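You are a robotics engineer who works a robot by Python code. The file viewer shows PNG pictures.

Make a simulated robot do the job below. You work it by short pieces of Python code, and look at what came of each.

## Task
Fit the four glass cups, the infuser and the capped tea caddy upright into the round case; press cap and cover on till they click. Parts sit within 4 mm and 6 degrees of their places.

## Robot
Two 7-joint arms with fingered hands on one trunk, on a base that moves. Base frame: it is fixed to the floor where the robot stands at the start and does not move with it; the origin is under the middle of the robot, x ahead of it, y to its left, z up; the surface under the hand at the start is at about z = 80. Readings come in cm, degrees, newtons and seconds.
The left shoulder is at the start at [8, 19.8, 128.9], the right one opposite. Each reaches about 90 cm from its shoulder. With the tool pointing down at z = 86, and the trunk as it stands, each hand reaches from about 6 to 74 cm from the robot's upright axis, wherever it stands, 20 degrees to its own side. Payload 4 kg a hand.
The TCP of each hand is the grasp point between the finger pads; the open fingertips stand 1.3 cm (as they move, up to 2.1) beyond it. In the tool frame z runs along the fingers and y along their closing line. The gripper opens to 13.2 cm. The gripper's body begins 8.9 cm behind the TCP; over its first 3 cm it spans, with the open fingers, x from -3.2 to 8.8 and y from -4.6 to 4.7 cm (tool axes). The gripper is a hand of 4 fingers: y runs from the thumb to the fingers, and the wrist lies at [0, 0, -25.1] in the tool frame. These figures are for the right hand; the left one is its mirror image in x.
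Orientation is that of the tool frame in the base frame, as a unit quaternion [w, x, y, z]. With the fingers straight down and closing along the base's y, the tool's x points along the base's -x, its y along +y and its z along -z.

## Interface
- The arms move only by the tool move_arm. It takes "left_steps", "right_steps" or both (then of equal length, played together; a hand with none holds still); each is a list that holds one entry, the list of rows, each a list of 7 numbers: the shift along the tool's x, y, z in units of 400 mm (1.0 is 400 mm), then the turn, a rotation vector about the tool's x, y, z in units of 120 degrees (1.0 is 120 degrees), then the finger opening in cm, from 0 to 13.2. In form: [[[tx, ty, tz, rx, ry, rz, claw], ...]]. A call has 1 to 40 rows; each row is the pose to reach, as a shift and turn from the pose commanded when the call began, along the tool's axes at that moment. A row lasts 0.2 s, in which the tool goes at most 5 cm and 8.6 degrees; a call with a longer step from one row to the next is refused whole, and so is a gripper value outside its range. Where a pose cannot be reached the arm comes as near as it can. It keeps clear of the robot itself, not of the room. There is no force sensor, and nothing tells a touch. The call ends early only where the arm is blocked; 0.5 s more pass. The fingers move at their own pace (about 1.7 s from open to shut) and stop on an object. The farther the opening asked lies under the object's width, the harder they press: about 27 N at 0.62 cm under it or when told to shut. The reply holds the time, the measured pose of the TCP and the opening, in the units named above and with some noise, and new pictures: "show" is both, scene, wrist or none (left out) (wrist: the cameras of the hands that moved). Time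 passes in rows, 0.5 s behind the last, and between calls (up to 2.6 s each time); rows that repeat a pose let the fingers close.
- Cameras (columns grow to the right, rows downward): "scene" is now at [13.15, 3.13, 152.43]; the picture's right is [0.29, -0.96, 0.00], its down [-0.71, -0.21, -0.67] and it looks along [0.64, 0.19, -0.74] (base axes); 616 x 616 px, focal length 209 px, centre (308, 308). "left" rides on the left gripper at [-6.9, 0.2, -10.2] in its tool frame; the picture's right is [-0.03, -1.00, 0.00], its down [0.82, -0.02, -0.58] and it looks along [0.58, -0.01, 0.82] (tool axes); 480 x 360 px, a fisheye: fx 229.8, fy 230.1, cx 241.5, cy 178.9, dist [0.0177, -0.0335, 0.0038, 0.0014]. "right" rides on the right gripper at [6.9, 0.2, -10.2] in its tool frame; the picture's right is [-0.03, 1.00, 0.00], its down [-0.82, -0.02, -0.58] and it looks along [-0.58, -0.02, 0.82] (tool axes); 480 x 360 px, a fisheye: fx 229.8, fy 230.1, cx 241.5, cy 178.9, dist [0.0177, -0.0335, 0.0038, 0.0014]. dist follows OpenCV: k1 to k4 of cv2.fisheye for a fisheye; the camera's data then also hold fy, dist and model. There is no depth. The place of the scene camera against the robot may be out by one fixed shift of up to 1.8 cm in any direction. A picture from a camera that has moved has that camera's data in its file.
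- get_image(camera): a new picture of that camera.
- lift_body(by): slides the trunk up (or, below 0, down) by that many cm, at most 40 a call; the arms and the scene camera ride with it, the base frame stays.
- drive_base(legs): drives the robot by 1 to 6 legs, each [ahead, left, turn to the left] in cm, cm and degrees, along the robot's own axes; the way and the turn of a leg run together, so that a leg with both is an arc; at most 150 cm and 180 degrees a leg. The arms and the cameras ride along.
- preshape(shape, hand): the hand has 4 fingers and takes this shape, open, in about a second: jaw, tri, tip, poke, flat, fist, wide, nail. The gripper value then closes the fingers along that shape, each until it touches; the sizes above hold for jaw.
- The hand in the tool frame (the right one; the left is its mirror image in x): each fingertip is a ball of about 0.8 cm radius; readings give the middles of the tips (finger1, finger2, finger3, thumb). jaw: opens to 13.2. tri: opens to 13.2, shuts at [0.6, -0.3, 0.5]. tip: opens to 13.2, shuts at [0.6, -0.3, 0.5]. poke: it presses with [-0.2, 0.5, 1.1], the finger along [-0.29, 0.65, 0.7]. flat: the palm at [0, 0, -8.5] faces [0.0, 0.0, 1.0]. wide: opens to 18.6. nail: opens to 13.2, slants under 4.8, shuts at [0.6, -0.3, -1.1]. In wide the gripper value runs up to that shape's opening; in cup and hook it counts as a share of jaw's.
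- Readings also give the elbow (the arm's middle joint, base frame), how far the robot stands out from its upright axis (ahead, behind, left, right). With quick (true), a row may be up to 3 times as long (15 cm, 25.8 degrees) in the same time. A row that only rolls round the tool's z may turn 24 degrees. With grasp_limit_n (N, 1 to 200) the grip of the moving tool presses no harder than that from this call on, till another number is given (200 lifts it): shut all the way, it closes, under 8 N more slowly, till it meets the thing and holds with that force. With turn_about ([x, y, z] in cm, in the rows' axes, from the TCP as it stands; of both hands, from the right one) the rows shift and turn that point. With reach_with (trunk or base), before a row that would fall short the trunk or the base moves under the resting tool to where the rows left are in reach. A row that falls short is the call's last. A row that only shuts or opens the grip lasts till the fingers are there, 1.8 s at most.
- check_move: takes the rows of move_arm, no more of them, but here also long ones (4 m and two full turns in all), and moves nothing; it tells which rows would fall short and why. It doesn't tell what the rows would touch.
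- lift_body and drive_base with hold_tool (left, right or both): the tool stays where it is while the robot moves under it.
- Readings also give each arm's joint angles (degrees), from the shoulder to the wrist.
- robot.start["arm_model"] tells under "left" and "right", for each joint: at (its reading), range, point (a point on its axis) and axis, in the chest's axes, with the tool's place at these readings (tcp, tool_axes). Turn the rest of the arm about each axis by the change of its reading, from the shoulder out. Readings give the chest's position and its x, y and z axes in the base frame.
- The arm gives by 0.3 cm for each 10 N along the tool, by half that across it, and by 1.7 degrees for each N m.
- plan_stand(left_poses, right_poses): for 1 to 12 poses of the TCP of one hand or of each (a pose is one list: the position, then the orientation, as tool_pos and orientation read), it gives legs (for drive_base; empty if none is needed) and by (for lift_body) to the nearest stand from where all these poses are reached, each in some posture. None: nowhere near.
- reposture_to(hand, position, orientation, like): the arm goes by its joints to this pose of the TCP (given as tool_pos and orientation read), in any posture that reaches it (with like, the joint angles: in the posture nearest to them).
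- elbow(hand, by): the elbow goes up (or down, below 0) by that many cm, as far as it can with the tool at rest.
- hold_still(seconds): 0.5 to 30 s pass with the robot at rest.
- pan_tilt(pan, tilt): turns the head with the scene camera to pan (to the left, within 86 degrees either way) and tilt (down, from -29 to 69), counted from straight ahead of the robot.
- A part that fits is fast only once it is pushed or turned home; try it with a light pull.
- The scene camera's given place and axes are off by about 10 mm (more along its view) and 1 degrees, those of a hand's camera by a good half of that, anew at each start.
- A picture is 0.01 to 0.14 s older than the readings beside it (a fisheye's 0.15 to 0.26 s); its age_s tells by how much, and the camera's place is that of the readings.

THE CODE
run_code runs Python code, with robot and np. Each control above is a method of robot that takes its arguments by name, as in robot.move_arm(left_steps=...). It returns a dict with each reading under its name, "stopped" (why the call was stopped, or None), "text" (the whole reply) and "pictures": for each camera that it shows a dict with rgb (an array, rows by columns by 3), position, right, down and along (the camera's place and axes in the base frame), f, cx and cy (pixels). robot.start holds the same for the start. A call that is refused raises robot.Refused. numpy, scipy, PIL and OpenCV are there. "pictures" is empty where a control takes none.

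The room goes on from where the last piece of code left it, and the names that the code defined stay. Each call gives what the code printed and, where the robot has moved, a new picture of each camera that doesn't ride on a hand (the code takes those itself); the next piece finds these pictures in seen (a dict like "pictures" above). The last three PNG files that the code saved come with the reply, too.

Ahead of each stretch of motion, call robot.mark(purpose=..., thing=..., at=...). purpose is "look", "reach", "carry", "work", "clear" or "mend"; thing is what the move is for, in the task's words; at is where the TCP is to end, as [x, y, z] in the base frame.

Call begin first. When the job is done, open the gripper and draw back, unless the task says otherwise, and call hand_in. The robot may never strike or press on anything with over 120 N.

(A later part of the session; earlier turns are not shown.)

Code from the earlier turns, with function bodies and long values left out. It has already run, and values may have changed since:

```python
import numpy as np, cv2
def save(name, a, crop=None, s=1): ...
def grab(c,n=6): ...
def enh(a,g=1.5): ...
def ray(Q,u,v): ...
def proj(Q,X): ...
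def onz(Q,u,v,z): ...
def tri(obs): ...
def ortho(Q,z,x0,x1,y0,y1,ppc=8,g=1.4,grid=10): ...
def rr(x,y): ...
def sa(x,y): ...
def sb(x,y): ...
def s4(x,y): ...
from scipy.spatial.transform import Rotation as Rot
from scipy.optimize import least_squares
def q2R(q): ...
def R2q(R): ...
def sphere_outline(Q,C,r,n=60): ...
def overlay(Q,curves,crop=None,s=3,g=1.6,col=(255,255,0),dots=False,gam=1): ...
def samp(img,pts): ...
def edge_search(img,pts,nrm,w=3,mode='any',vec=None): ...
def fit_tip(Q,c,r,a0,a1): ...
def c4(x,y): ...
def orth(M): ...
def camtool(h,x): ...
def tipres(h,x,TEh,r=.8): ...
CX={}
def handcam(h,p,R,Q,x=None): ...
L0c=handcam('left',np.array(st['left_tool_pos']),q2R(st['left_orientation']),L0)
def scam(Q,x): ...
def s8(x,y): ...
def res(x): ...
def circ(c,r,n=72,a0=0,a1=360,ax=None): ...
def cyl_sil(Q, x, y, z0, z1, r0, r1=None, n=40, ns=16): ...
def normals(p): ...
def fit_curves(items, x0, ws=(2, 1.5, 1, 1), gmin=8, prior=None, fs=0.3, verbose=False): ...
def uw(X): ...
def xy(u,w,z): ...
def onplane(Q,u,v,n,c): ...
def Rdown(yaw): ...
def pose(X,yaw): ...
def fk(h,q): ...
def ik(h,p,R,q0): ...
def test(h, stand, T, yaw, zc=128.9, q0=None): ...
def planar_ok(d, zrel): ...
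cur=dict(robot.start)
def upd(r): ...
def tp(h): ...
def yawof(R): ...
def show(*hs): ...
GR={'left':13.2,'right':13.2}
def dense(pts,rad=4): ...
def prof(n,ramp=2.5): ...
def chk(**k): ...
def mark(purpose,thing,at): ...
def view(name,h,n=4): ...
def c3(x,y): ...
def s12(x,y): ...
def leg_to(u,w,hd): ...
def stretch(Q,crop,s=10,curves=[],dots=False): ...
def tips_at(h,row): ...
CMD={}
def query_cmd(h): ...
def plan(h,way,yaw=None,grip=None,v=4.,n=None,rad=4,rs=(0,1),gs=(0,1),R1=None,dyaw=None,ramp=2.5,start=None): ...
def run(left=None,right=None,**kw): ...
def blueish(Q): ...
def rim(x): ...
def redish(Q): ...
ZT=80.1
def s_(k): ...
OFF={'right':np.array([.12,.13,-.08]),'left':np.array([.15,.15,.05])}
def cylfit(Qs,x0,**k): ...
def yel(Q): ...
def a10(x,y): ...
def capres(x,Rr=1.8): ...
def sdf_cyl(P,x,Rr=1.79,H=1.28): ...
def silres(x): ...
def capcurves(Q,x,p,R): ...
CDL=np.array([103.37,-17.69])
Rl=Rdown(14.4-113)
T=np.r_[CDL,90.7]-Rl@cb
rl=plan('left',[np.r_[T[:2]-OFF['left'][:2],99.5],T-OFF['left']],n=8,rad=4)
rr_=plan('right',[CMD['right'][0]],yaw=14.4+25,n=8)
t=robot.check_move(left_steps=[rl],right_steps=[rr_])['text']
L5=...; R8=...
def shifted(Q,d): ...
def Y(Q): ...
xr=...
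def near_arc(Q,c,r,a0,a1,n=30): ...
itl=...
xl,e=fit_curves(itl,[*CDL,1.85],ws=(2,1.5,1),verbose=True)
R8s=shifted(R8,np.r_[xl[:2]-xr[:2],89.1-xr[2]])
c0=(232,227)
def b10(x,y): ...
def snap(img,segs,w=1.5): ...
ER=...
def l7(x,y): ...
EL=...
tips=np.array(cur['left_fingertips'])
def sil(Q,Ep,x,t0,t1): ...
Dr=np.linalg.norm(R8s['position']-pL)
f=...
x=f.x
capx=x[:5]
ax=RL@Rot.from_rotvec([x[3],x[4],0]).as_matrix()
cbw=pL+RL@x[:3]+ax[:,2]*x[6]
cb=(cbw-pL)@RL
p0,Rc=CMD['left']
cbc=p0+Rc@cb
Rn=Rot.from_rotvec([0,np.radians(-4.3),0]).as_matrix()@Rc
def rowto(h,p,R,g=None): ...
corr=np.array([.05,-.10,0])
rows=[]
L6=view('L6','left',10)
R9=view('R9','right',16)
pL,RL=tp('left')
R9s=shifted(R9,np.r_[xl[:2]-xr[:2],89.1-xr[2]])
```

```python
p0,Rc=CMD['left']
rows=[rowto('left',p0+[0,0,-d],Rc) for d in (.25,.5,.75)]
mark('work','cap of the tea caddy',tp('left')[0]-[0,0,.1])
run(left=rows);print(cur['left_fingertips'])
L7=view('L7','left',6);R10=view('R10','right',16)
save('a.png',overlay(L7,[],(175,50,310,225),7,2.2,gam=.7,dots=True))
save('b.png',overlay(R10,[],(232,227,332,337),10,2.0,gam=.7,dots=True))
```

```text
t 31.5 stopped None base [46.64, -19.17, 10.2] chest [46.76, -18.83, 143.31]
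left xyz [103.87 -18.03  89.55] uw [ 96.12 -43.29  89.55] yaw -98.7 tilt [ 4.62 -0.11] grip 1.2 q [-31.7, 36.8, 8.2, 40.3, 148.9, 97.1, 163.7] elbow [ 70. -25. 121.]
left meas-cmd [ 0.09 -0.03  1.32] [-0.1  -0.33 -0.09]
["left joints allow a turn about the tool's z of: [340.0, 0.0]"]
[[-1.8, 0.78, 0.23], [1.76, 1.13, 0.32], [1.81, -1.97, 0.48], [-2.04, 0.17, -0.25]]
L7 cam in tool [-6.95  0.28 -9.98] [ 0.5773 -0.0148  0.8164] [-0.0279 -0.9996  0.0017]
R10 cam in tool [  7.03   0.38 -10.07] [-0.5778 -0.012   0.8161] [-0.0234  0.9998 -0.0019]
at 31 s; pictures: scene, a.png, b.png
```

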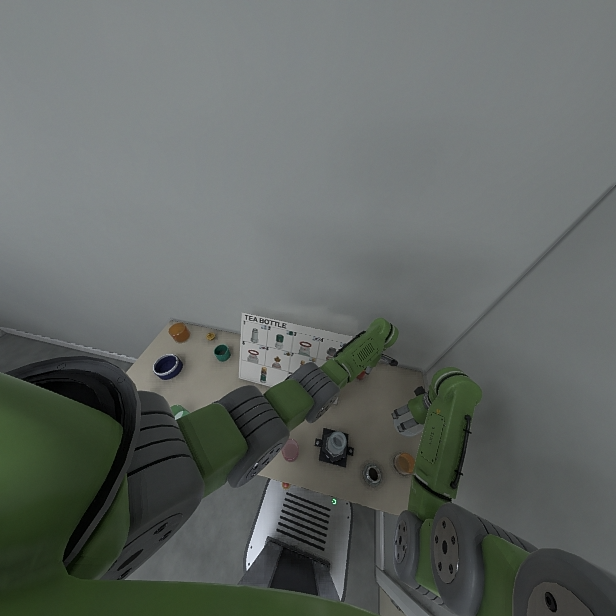

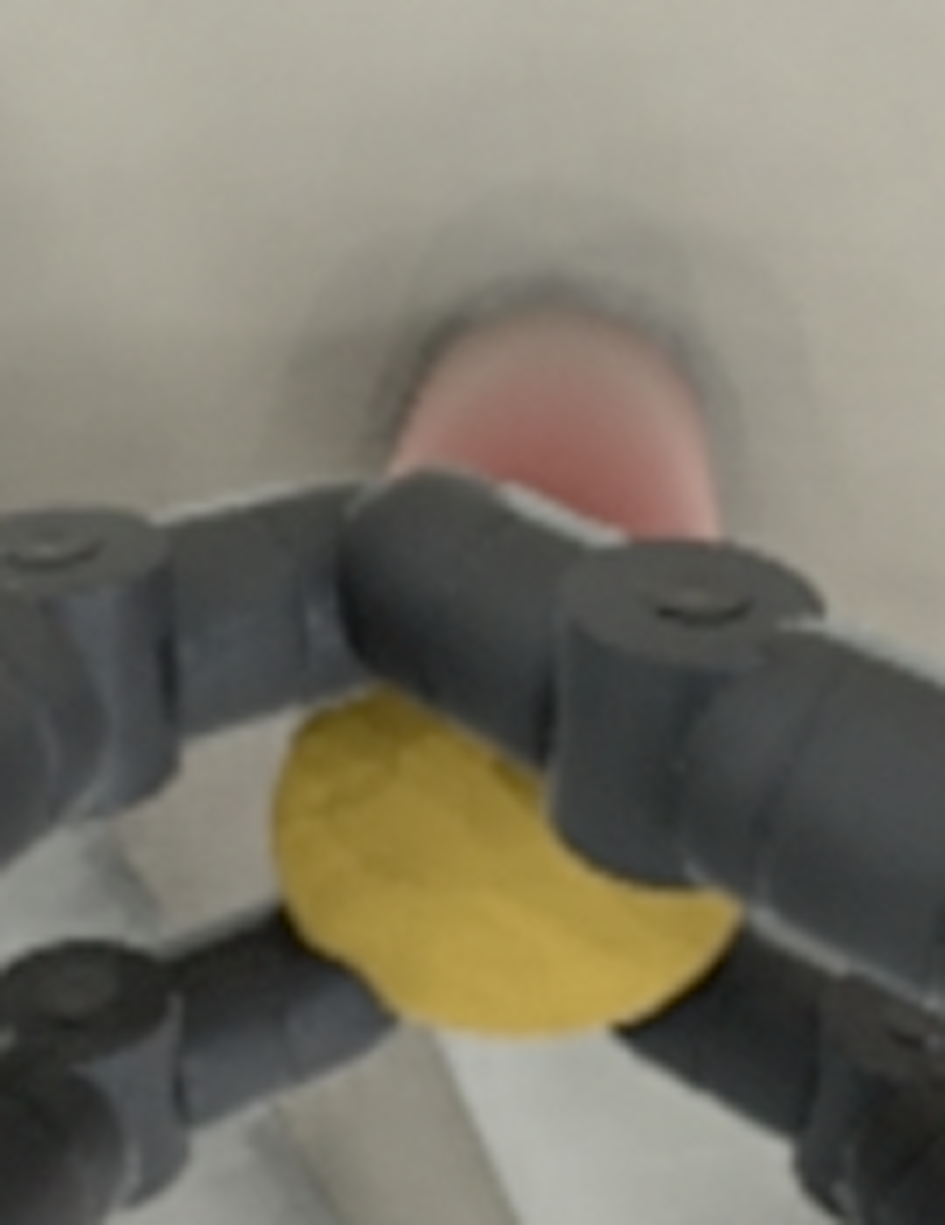

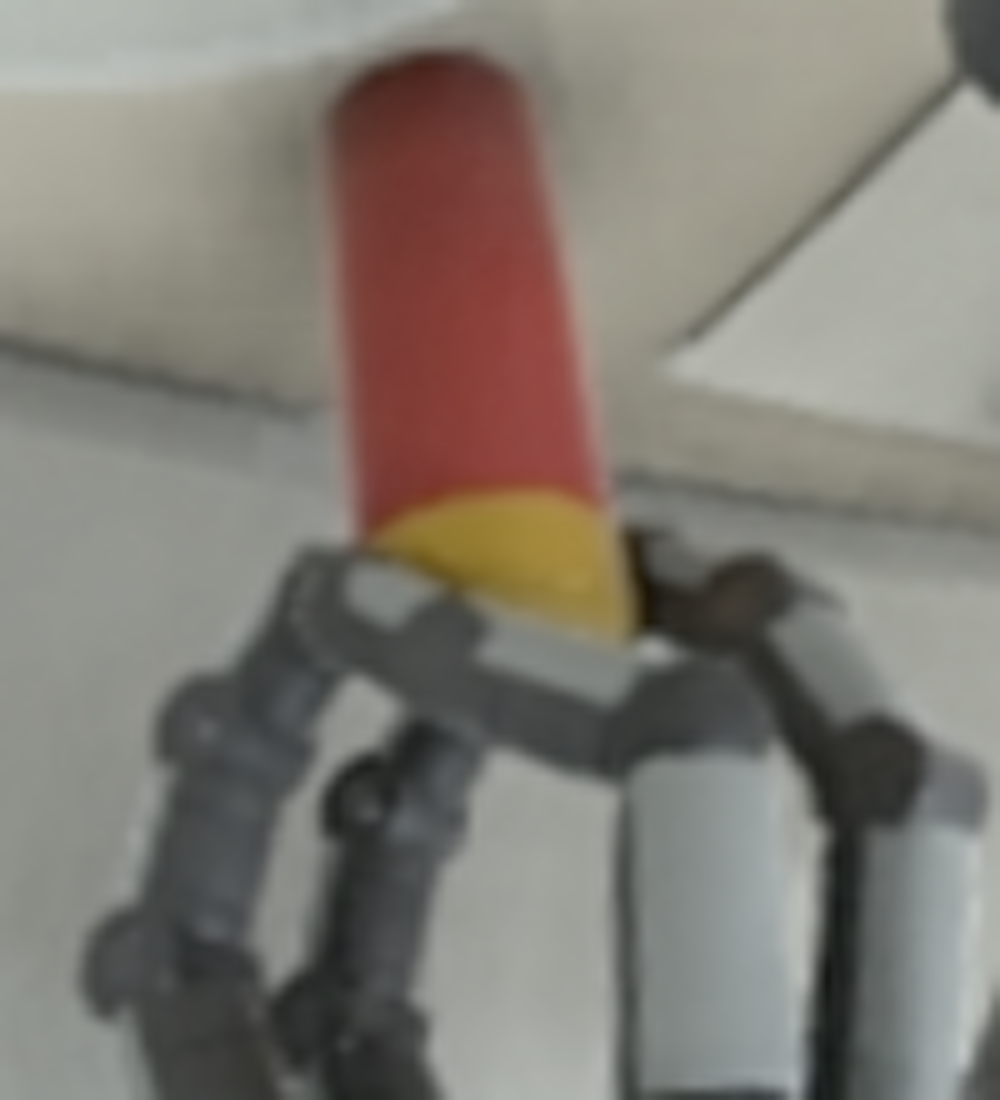

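```python
p0,Rc=CMD['left']
rows=[rowto('left',p0+[0,0,d],Rc) for d in (.6,1.2,1.8,2.5,3.3,4.0)]
mark('work','capped tea caddy',p0+[0,0,4])
run(left=rows);print(cur['left_fingertips'])
L8=view('L8','left',16);R11=view('R11','right',16)
save('a.png',overlay(L8,[],(175,50,310,225),7,2.2,gam=.7,dots=True))
save('b.png',overlay(R11,[],(232,227,332,337),10,2.0,gam=.7,dots=True))
```

```text
t 33.2 stopped None base [46.65, -19.17, 10.2] chest [47.11, -18.78, 143.26]
left xyz [103.71 -17.81  92.13] uw [ 96.02 -43.04  92.13] yaw -98.7 tilt [ 4.46 -0.1 ] grip 1.1 q [-31.7, 32.0, 14.1, 45.8, 144.8, 106.1, 159.4] elbow [ 69. -25. 120.]
left meas-cmd [-0.07  0.19 -0.1 ] [-0.09 -0.16 -0.09]
["left joints allow a turn about the tool's z of: [340.0, -10.0]"]
[[-1.8, 0.78, 0.23], [1.76, 1.13, 0.32], [1.81, -1.97, 0.48], [-2.12, 0.2, -0.12]]
L8 cam in tool [ -7.02   0.25 -10.36] [ 0.5773 -0.0139  0.8164] [-0.0278 -0.9996  0.0027]
R11 cam in tool [ 6.96  0.24 -9.98] [-0.5769 -0.0143  0.8166] [-2.560e-02  9.996e-01 -7.000e-04]
at 33 s; pictures: scene, a.png, b.png
```

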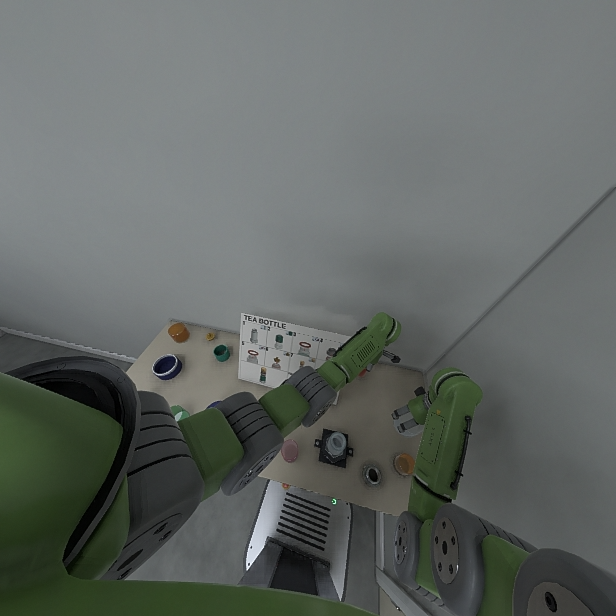

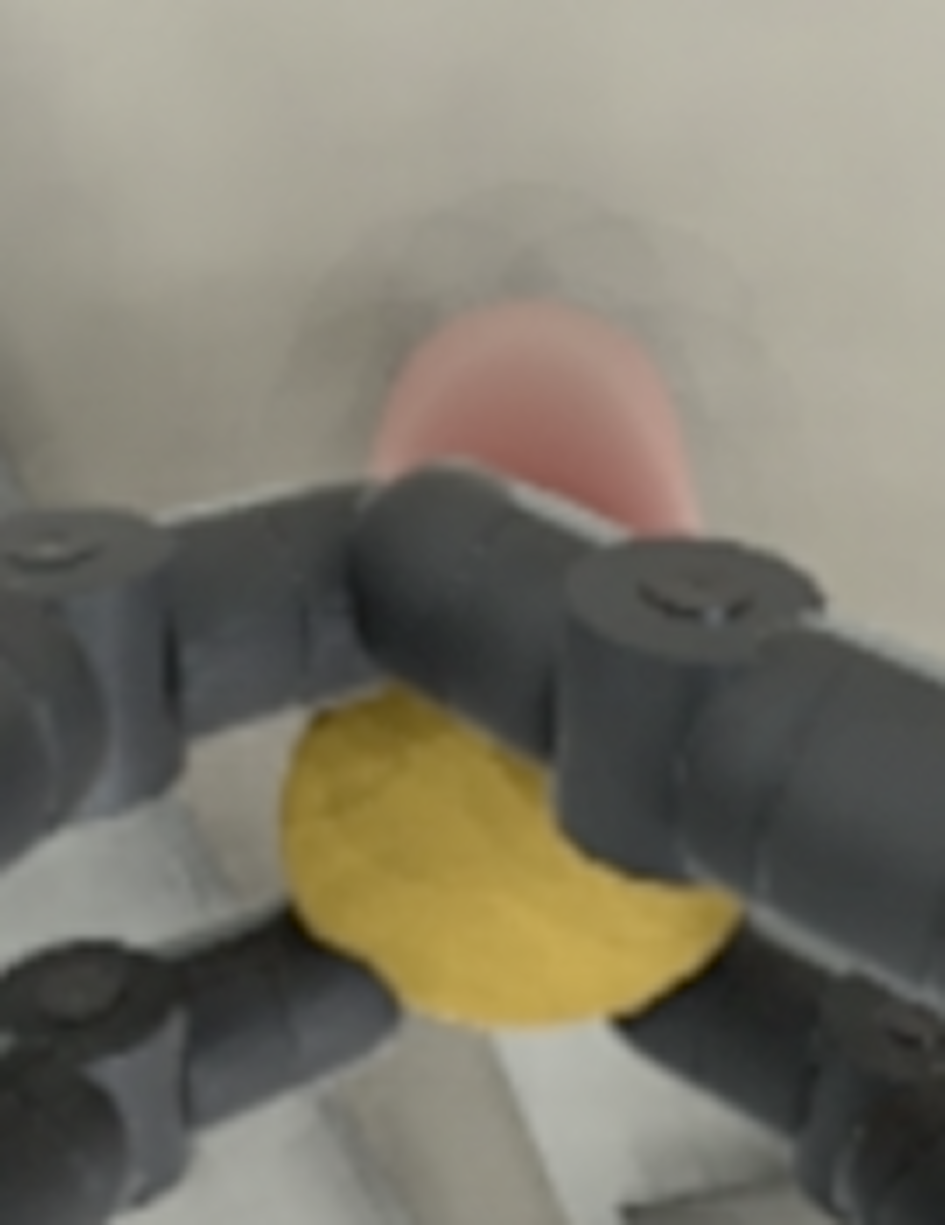

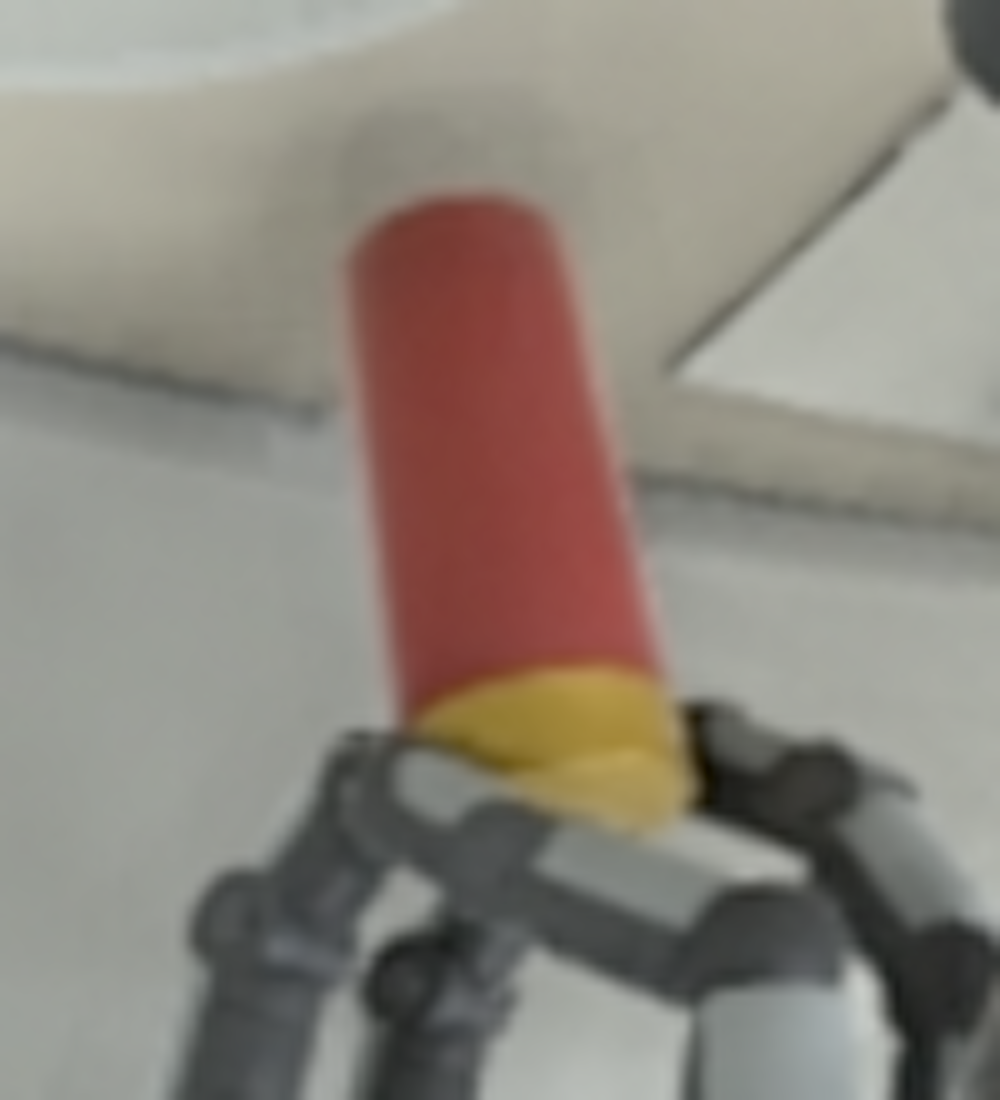

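```python
print(np.round([onz(L0c,*c3(*p),2) for p in [(868,490),(878,380),(895,325),(925,298),(965,290),(1040,297),(1100,312)]],1))
def robot_rel(a,l,z):
    x,y,h=cur['robot x, y, heading'];h=np.radians(h);return np.array([x+a*np.cos(h)-l*np.sin(h),y+a*np.sin(h)+l*np.cos(h),z])
p0,Rc=CMD['left'];TILT_L=Rdown(yawof(Rc)).T@Rc
def plan_t(h,way,dyaw,Tl,n=None,rs=(0,1),rad=5,v=4,grip=None,gs=(0,1)):
    # like plan, but keeps a fixed lean in the tool frame
    p0,Rc=CMD[h];Rb=Rc@Tl.T
    rows=plan(h,way,dyaw=dyaw,n=n,rs=rs,rad=rad,v=v,start=(p0,Rb),grip=grip,gs=gs);out=[]
    for w in rows:
        w=np.array(w);out.append(rowto(h,p0+Rc@w[:3]*40,Rc@Rot.from_rotvec(np.radians(w[3:6]*120)).as_matrix()@Tl,w[6]))
    return out
park=robot_rel(36,21,104);print(uw(park))
rl=plan_t('left',[xy(95.3,-43,102),xy(85,-37,105),park],-135,TILT_L,n=21,rs=(.12,1))
chk(left=rl)
for w in rl[::2]:
    w=np.array(w);p=p0+Rc@w[:3]*40;R=Rc@Rot.from_rotvec(np.radians(w[3:6]*120)).as_matrix();print(np.round(uw(p),1),round(yawof(R)-14.4),'bottom',np.round(uw(p+R@[.1,-1.2,9.3]),1),'cam',np.round(uw(p+R@[-9.5,0,-10]),1))
```

```text
[[-15.9  21.4   2. ]
 [  5.7  22.6   2. ]
 [ 15.6  21.    2. ]
 [ 20.6  16.5   2. ]
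 [ 22.7   9.9   2. ]
 [ 23.2  -3.7   2. ]
 [ 22.3 -16.    2. ]]
[ 77.85834265 -11.86209351 104.        ]
[21] every row is in reach
left fingertips at the last pose, as now bent (base frame): [[76.6, 8.9, 103.9], [78.5, 5.8, 103.9], [81.0, 7.6, 103.4], [77.0, 9.5, 104.1]]
[ 96.  -43.2  92.7] -113 bottom [ 95.6 -42.8  83.4] cam [ 91.6 -51.8 102.6]
[ 95.7 -43.1  96.7] -113 bottom [ 95.3 -42.7  87.3] cam [ 91.3 -51.7 106.6]
[ 94.2 -42.3 101.3] -126 bottom [ 93.9 -41.9  91.9] cam [ 87.9 -49.7 111.2]
[ 90.3 -40.1 103.4] -142 bottom [ 90.2 -39.6  94.1] cam [ 82.3 -45.4 113.3]
[ 86.4 -37.2 104.5] -159 bottom [ 86.4 -36.7  95.1] cam [ 77.2 -40.  114.4]
[ 83.9 -33.  104.8] -175 bottom [ 84.1 -32.5  95.5] cam [ 74.2 -33.  114.7]
[ 82.5 -28.2 104.6] -192 bottom [ 82.8 -27.7  95.3] cam [ 73.2 -25.5 114.5]
[ 81.1 -23.4 104.5] 152 bottom [ 81.6 -23.   95.1] cam [ 73.  -18.2 114.3]
[ 79.8 -18.6 104.3] 135 bottom [ 80.3 -18.4  94.9] cam [ 73.5 -11.3 114.1]
[ 78.4 -13.8 104.1] 119 bottom [ 78.9 -13.7  94.7] cam [ 74.5  -5.  113.9]
[ 77.9 -11.9 104. ] 112 bottom [ 78.4 -11.9  94.6] cam [ 74.9  -2.7 113.9]
at 33 s; pictures: scene
```

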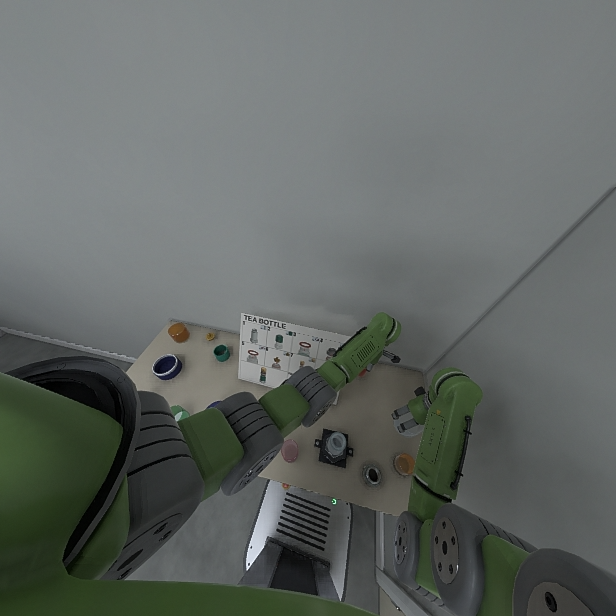

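```python
lg=leg_to(37,31,18);print(lg)
def sim_leg(lg,a,l):
    x,y,h=cur['robot x, y, heading'];out=[]
    for i in range(101):
        hh=np.radians(h)
        if i%10==0: out.append(uw([x+a*np.cos(hh)-l*np.sin(hh),y+a*np.sin(hh)+l*np.cos(hh),0])[:2])
        x+=(lg[0]*np.cos(hh)-lg[1]*np.sin(hh))/100;y+=(lg[0]*np.sin(hh)+lg[1]*np.cos(hh))/100;h+=lg[2]/100
    return np.round(out,1).tolist()
print('cup',sim_leg(lg,36.8,-23.5));print('caddy',sim_leg(lg,36,21));print('corner',sim_leg(lg,12.2,11.6))
rr_=plan('right',[robot_rel(36.8,-23.5,94.8)],n=5);rr_=[rowto('right',*CMD['right'])]*(len(rl)-len(rr_))+rr_
t=robot.check_move(left_steps=[rl],right_steps=[rr_])['text'];print(t[:200])
if t.startswith('every row'):
    mark('carry','capped tea caddy',park)
    run(left=rl,right=rr_);print(cur['left_fingertips'],cur['right_fingertips'])
    L9=view('L9','left',6);save('a.png',overlay(L9,[],None,2,1.6))
```

```text
[3.981251279214133, 61.5207154516166, 22.2]
cup [[75.4, -56.3], [77.1, -48.8], [78.6, -41.3], [79.7, -33.6], [80.5, -26.0], [81.1, -18.3], [81.3, -10.6], [81.3, -3.0], [81.0, 4.7], [80.3, 12.4], [79.4, 20.0]]
caddy [[77.9, -11.9], [77.9, -4.3], [77.6, 3.2], [77.0, 10.8], [76.1, 18.3], [75.0, 25.8], [73.5, 33.2], [71.8, 40.5], [69.7, 47.8], [67.4, 55.0], [64.9, 62.1]]
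corner [[53.4, -19.5], [53.8, -12.9], [53.8, -6.3], [53.6, 0.4], [53.2, 7.0], [52.5, 13.6], [51.5, 20.1], [50.3, 26.6], [48.8, 33.1], [47.1, 39.5], [45.1, 45.8]]
every row is in reach
left fingertips at the last pose, as now bent (base frame): [[76.6, 8.9, 103.9], [78.5, 5.8, 103.9], [81.0, 7.6, 103.4], [77.0, 9.5, 104.1]]
right fingertips at the last pose, as
t 37.9 stopped None base [46.65, -19.17, 10.2] chest [47.0, -18.8, 142.92]
left xyz [ 78.25   7.92 104.01] uw [ 77.76 -11.79 104.01] yaw 126.6 tilt [-3.19 -3.27] grip 1.09 q [4.2, -52.3, 88.8, 74.9, 117.1, 154.4, -42.3] elbow [ 50. -11. 121.]
right xyz [ 87.   -35.79  94.81] uw [ 75.37 -56.3   94.81] yaw 39.3 tilt [-0.29  0.14] grip 6.92 q [8.3, 7.9, -27.3, 136.5, 108.5, 161.1, -18.9] elbow [ 48. -50. 110.]
left meas-cmd [-0.11  0.05  0.01] [-0.22  0.16  0.16]
right meas-cmd [-0.03 -0.01  0.01] [ 0.14  0.29 -0.14]
["left joints allow a turn about the tool's z of: [130.0, -220.0]", "right joints allow a turn about the tool's z of: [190.0, -150.0]"]
[[-1.8, 0.78, 0.23], [1.76, 1.13, 0.32], [1.81, -1.97, 0.48], [-2.12, 0.2, -0.12]] [[1.84, 4.26, 0.49], [-1.81, 4.14, 0.52], [-1.78, -4.31, 0.53], [1.98, -4.29, 0.49]]
L9 cam in tool [ -6.85   0.02 -10.28] [ 0.5784 -0.0152  0.8156] [-2.540e-02 -9.996e-01 -6.000e-04]
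at 38 s; pictures: scene, a.png
```

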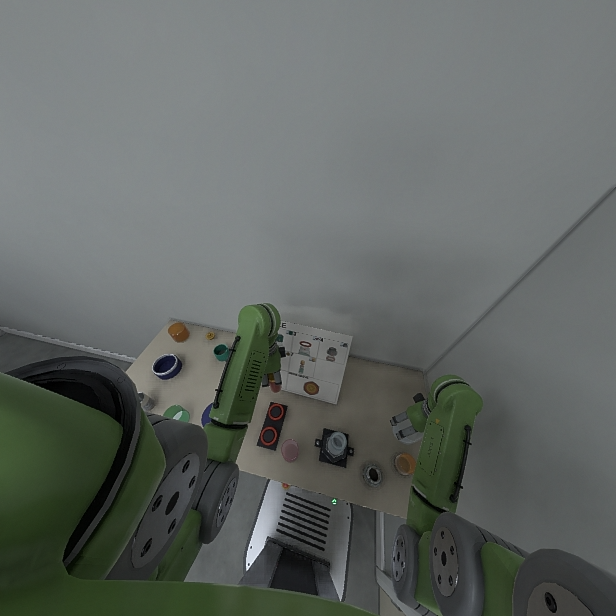

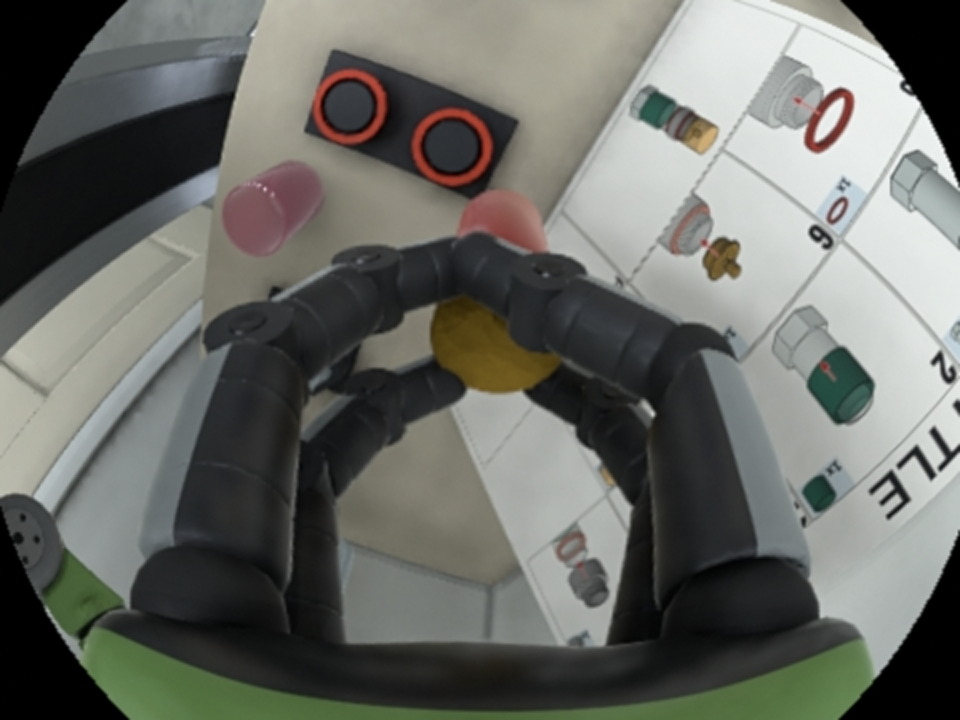

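```python
mark('carry','blue glass cup',xy(79.4,20,94.8))
r=upd(robot.drive_base(legs=[lg]));show('right','left');print(uw(list(cur['robot x, y, heading'][:2])+[0]),cur['left_fingertips'],cur['right_fingertips'])
query_cmd('right');query_cmd('left')
R12=view('R12','right',10);L10=view('L10','left',10)
CS=np.array([69.4,57.6])
save('a.png',overlay(R12,[proj(R12,circ([*CS,84.65],4.45))],None,3,1.6,dots=True))
save('b.png',overlay(L10,[proj(L10,circ([*CS,84.65],4.45))],None,3,1.6,dots=True))
```

```text
t 48.9 stopped None base [28.0, 40.06, 32.9] chest [27.85, 40.62, 142.96]
right xyz [71.44 40.26 94.55] uw [79.21 21.23 94.55] yaw 62.0 tilt [-0.08 -0.31] grip 6.92 q [8.1, 7.1, -26.3, 135.8, 110.3, 158.9, -16.7] elbow [ 51.  16. 109.]
left xyz [ 46.62  77.09 103.68] uw [ 64.33  63.07 103.68] yaw 149.4 tilt [-1.76 -4.26] grip 1.09 q [4.0, -52.0, 88.1, 75.1, 117.3, 154.1, -41.8] elbow [ 38.  53. 121.]
[37.08284539 31.83812459  0.        ] [[-1.8, 0.78, 0.23], [1.76, 1.13, 0.32], [1.81, -1.97, 0.48], [-2.12, 0.2, -0.12]] [[1.84, 4.26, 0.49], [-1.71, 4.17, 0.49], [-1.78, -4.31, 0.53], [1.98, -4.29, 0.49]]
right cmd [71.58 40.07 94.7 ] yaw 61.85 tilt [-0.1  -0.11] meas-cmd [-0.14  0.19 -0.15]
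left cmd [ 46.72  76.93 104.03] yaw 149.38 tilt [-1.63 -4.23] meas-cmd [-0.1   0.16 -0.35]
R12 cam in tool [  7.01  -0.03 -10.08] [-0.58   -0.0145  0.8144] [-0.0284  0.9996 -0.0025]
L10 cam in tool [ -6.71   0.23 -10.32] [ 0.5768 -0.0152  0.8168] [-2.490e-02 -9.997e-01 -9.000e-04]
at 49 s; pictures: scene, a.png, b.png
```

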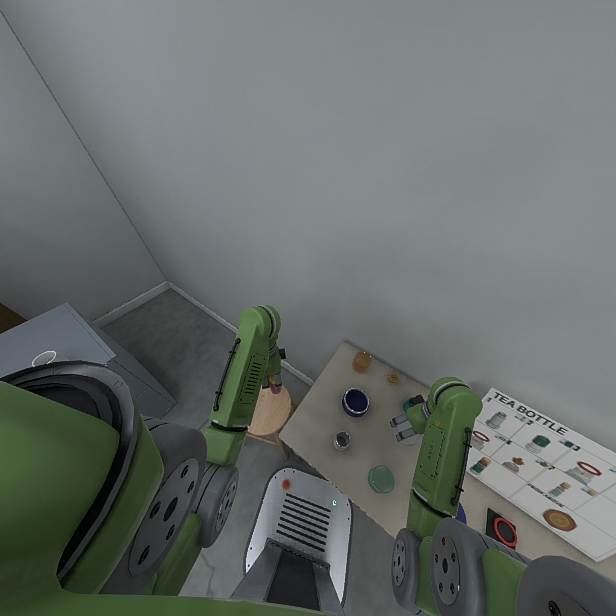

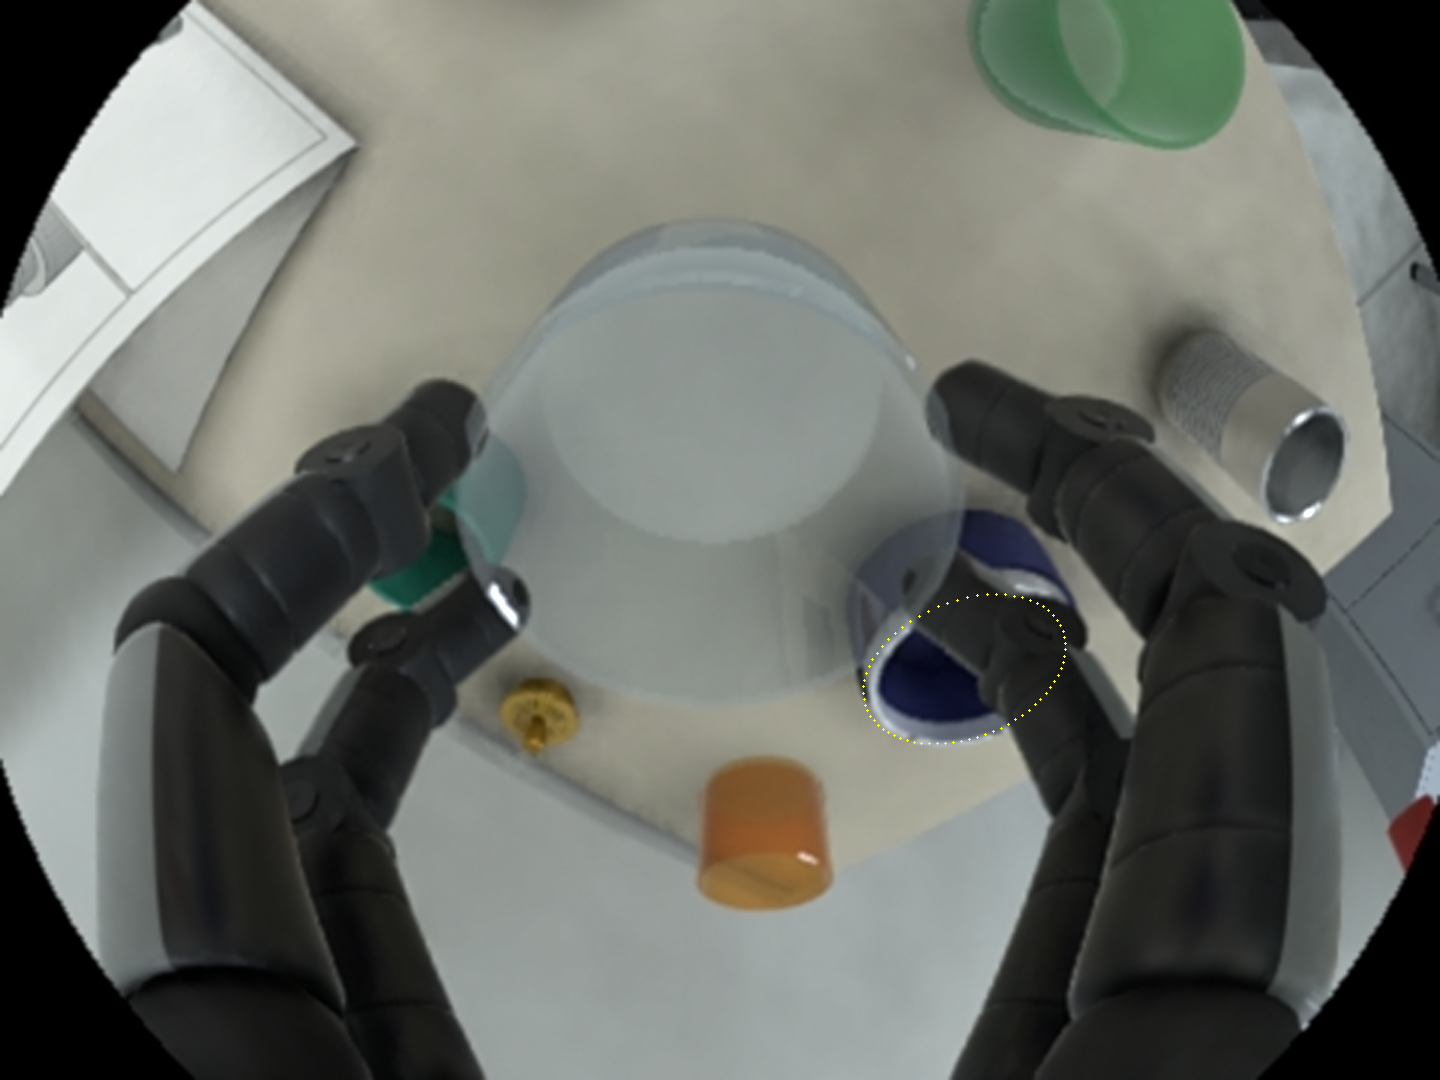

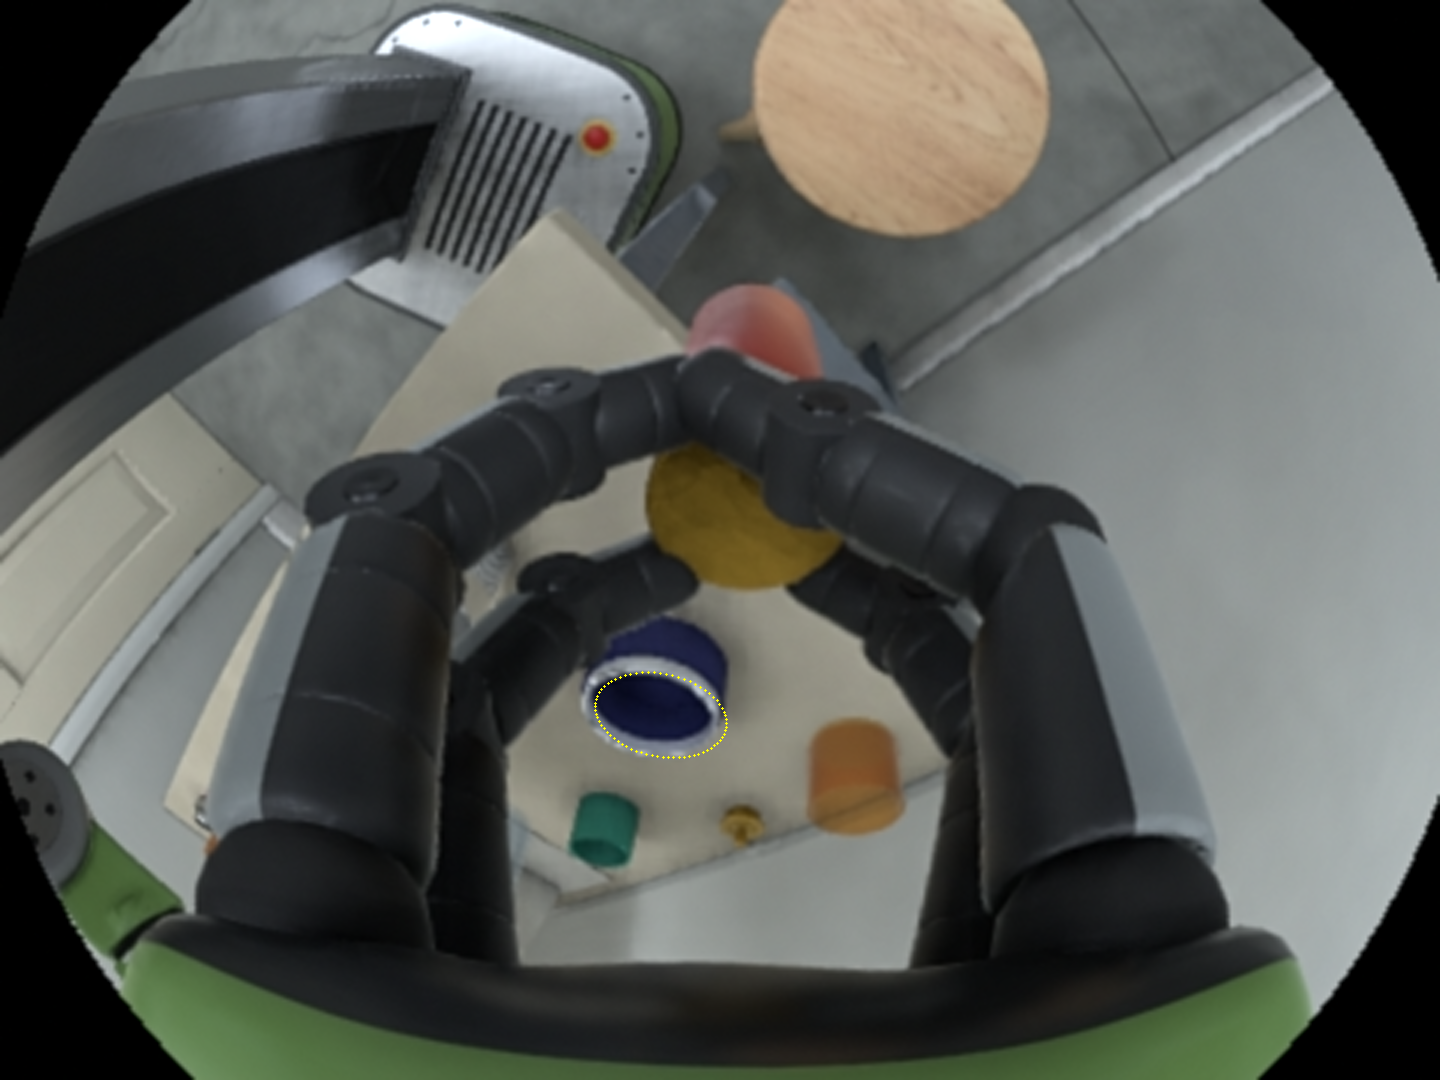

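```python
def lum(Q): return Q['f32'].mean(-1)[...,None]
def ring_item(Q,fn,**k): return (Q,fn,dict(img=lum(Q),mode='ridge',vec=[1.],gmin=2,**k))
S4=view('S4','scene',8)
c=onz(L10,*c3(653,708),84.7);print(c,onz(S4,355.5,402,84.7))
x,e=fit_curves([(L10,lambda x:near_arc(L10,np.array([x[0],x[1],x[2]]),x[3],-80,80),{'gmin':15}),(L10,lambda x:near_arc(L10,np.array([x[0],x[1],ZT]),x[4],-20,85),{'gmin':15}),(L10,lambda x:near_arc(L10,np.array([x[0],x[1],x[2]]),x[5],110,250),{'gmin':5})],[c[0],c[1],84.7,4.28,4.93,4.6],verbose=True,prior=lambda x:[(x[3]-4.28)*10,(x[4]-4.93)*10,(x[5]-4.6)*10]);print(x);CS=x[:2]
save('a.png',stretch(L10,(185,195,255,260),14,e,dots=True))
CR=camtool('right',CX['right']);CR['f32']=R12['f32']
def held_fit(Q,R0,H,zr0=-.15,vis=True):
    C=camtool('right',CX['right']);C['f32']=Q['f32']
    def axis(x): return Rot.from_rotvec([x[3],x[4],0]).as_matrix()
    its=[(C,lambda x:circ(x[:3],x[5],60,50,310,axis(x)),{'gmin':2}),
         (C,lambda x:circ(x[:3]+axis(x)[:,2]*x[6],x[5],25,-55,55,axis(x)),{'gmin':2}),
         (C,lambda x:circ(x[:3]+axis(x)[:,2]*x[7],x[8],40,70,290,axis(x)),{'gmin':1.5})]
    x,e=fit_curves(its,[0,-.05,zr0,0,0,R0,H,H-.6,R0-.27],ws=(3,2,1.2,1.2),verbose=True,prior=lambda x:[(x[5]-R0)*100,(x[6]-H)*10,(x[7]-H+.6)*10])
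    return C,x,e
C,x,e=held_fit(R12,4.1,5.8);print(np.round(x,3),np.degrees(x[3:5]))
save('b.png',stretch(C,(140,60,335,250),6,e,dots=True))
```

```text
[68.31044455 57.76760681 84.7       ] [67.83874951 56.24406966 84.7       ]
n [23, 3, 27] mad 0.137
[68.40152049 57.50055385 84.08232629  4.48613044  4.92964037  4.16995222]
n [50, 24, 36] mad 0.193
[ 1.060e-01 -9.300e-02 -1.380e-01 -3.000e-03 -1.200e-02  4.100e+00
  5.142e+00  5.201e+00  3.816e+00] [-0.16754688 -0.66200198]
at 49 s; pictures: a.png, b.png
```

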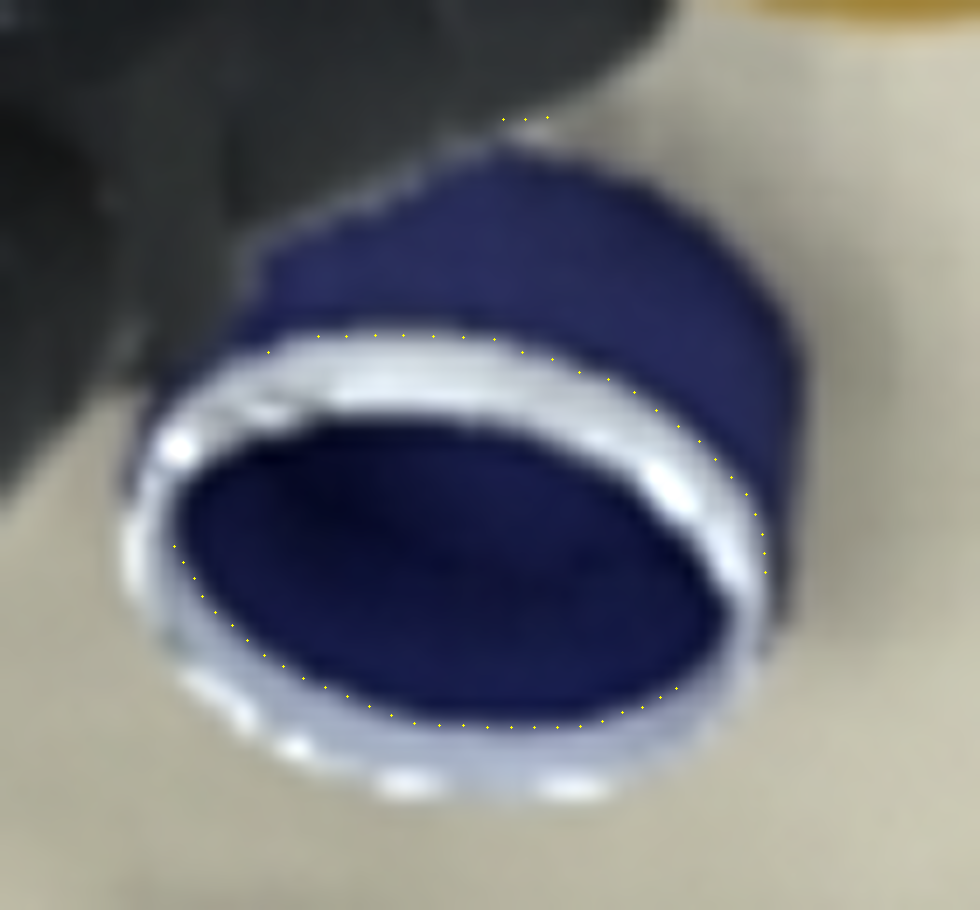

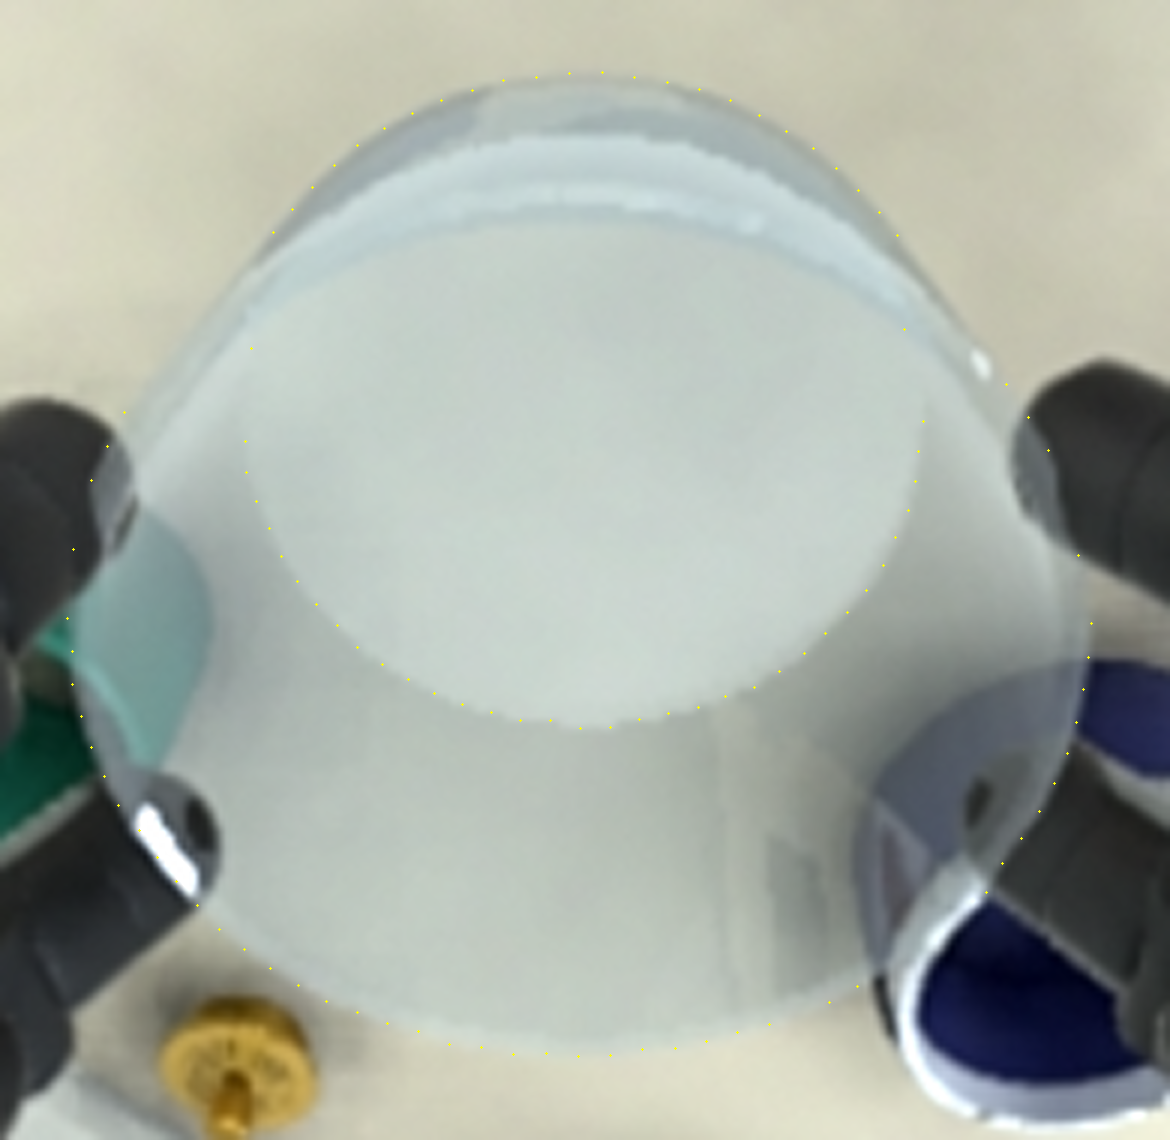

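```python
def dark_mask(Q,thr=45):
    a=Q['f32'];m=((a.max(-1)<thr*1.6)&(np.abs(a[...,2]-a[...,0])<8)).astype(np.uint8)
    m=cv2.dilate(cv2.erode(m,np.ones((3,3))),np.ones((7,7)))
    return lambda p:m[np.clip(p[:,1].round().astype(int),0,359),np.clip(p[:,0].round().astype(int),0,479)]==0
def case_items(Q,ix,g,extra={}):
    # g: indices of zt,zb,ri,ro
    c=lambda x,z:np.array([x[ix],x[ix+1],z]);mk=dark_mask(Q)
    o=lambda sgn,gm:dict(img=lum(Q),mode='vec',vec=[sgn],gmin=gm,mask=mk)
    return [(Q,lambda x:near_arc(Q,c(x,x[g]),x[g+2],-70,70),dict(img=lum(Q),gmin=12,mask=mk)),
            (Q,lambda x:near_arc(Q,c(x,x[g+1]),x[g+2],110,250),dict(img=lum(Q),gmin=12,mask=mk)),
            (Q,lambda x:near_arc(Q,c(x,x[g+1]),x[g+3],-70,70),dict(img=lum(Q),gmin=12,mask=mk)),
            (Q,lambda x:near_arc(Q,c(x,x[g]),x[g+3],110,250),dict(img=blueish(Q),gmin=3,mask=mk)),
            (Q,lambda x:near_arc(Q,c(x,ZT),4.93,-70,70),dict(img=blueish(Q),gmin=8,mask=mk))]
x,e=fit_curves(case_items(L10,0,2),[68.6,57.6,84.7,83.7,4.28,4.6],ws=(2.5,1.5,1,1),verbose=True,prior=lambda x:[(x[4]-4.28)*5,(x[5]-4.6)*5]);print(x);gL=x
save('a.png',stretch(L10,(185,195,255,260),14,e,dots=True))
x,e=fit_curves(case_items(R12,0,2),[69.2,57.6,*gL[2:]],ws=(2.5,1.5,1,1),verbose=True,prior=lambda x:(x[2:]-gL[2:])*30);print(x);gR=x
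save('b.png',stretch(R12,(270,160,370,260),10,e,dots=True))
```

```text
n [30, 30, 23, 30, 0] mad 0.109
[69.10896084 56.85396729 84.45512743 83.29597322  4.26318493  4.61534264]
n [9, 14, 7, 12, 0] mad 0.123
[68.90057419 57.69580038 84.45529687 83.69725703  4.26428488  4.74757126]
at 49 s; pictures: a.png, b.png
```

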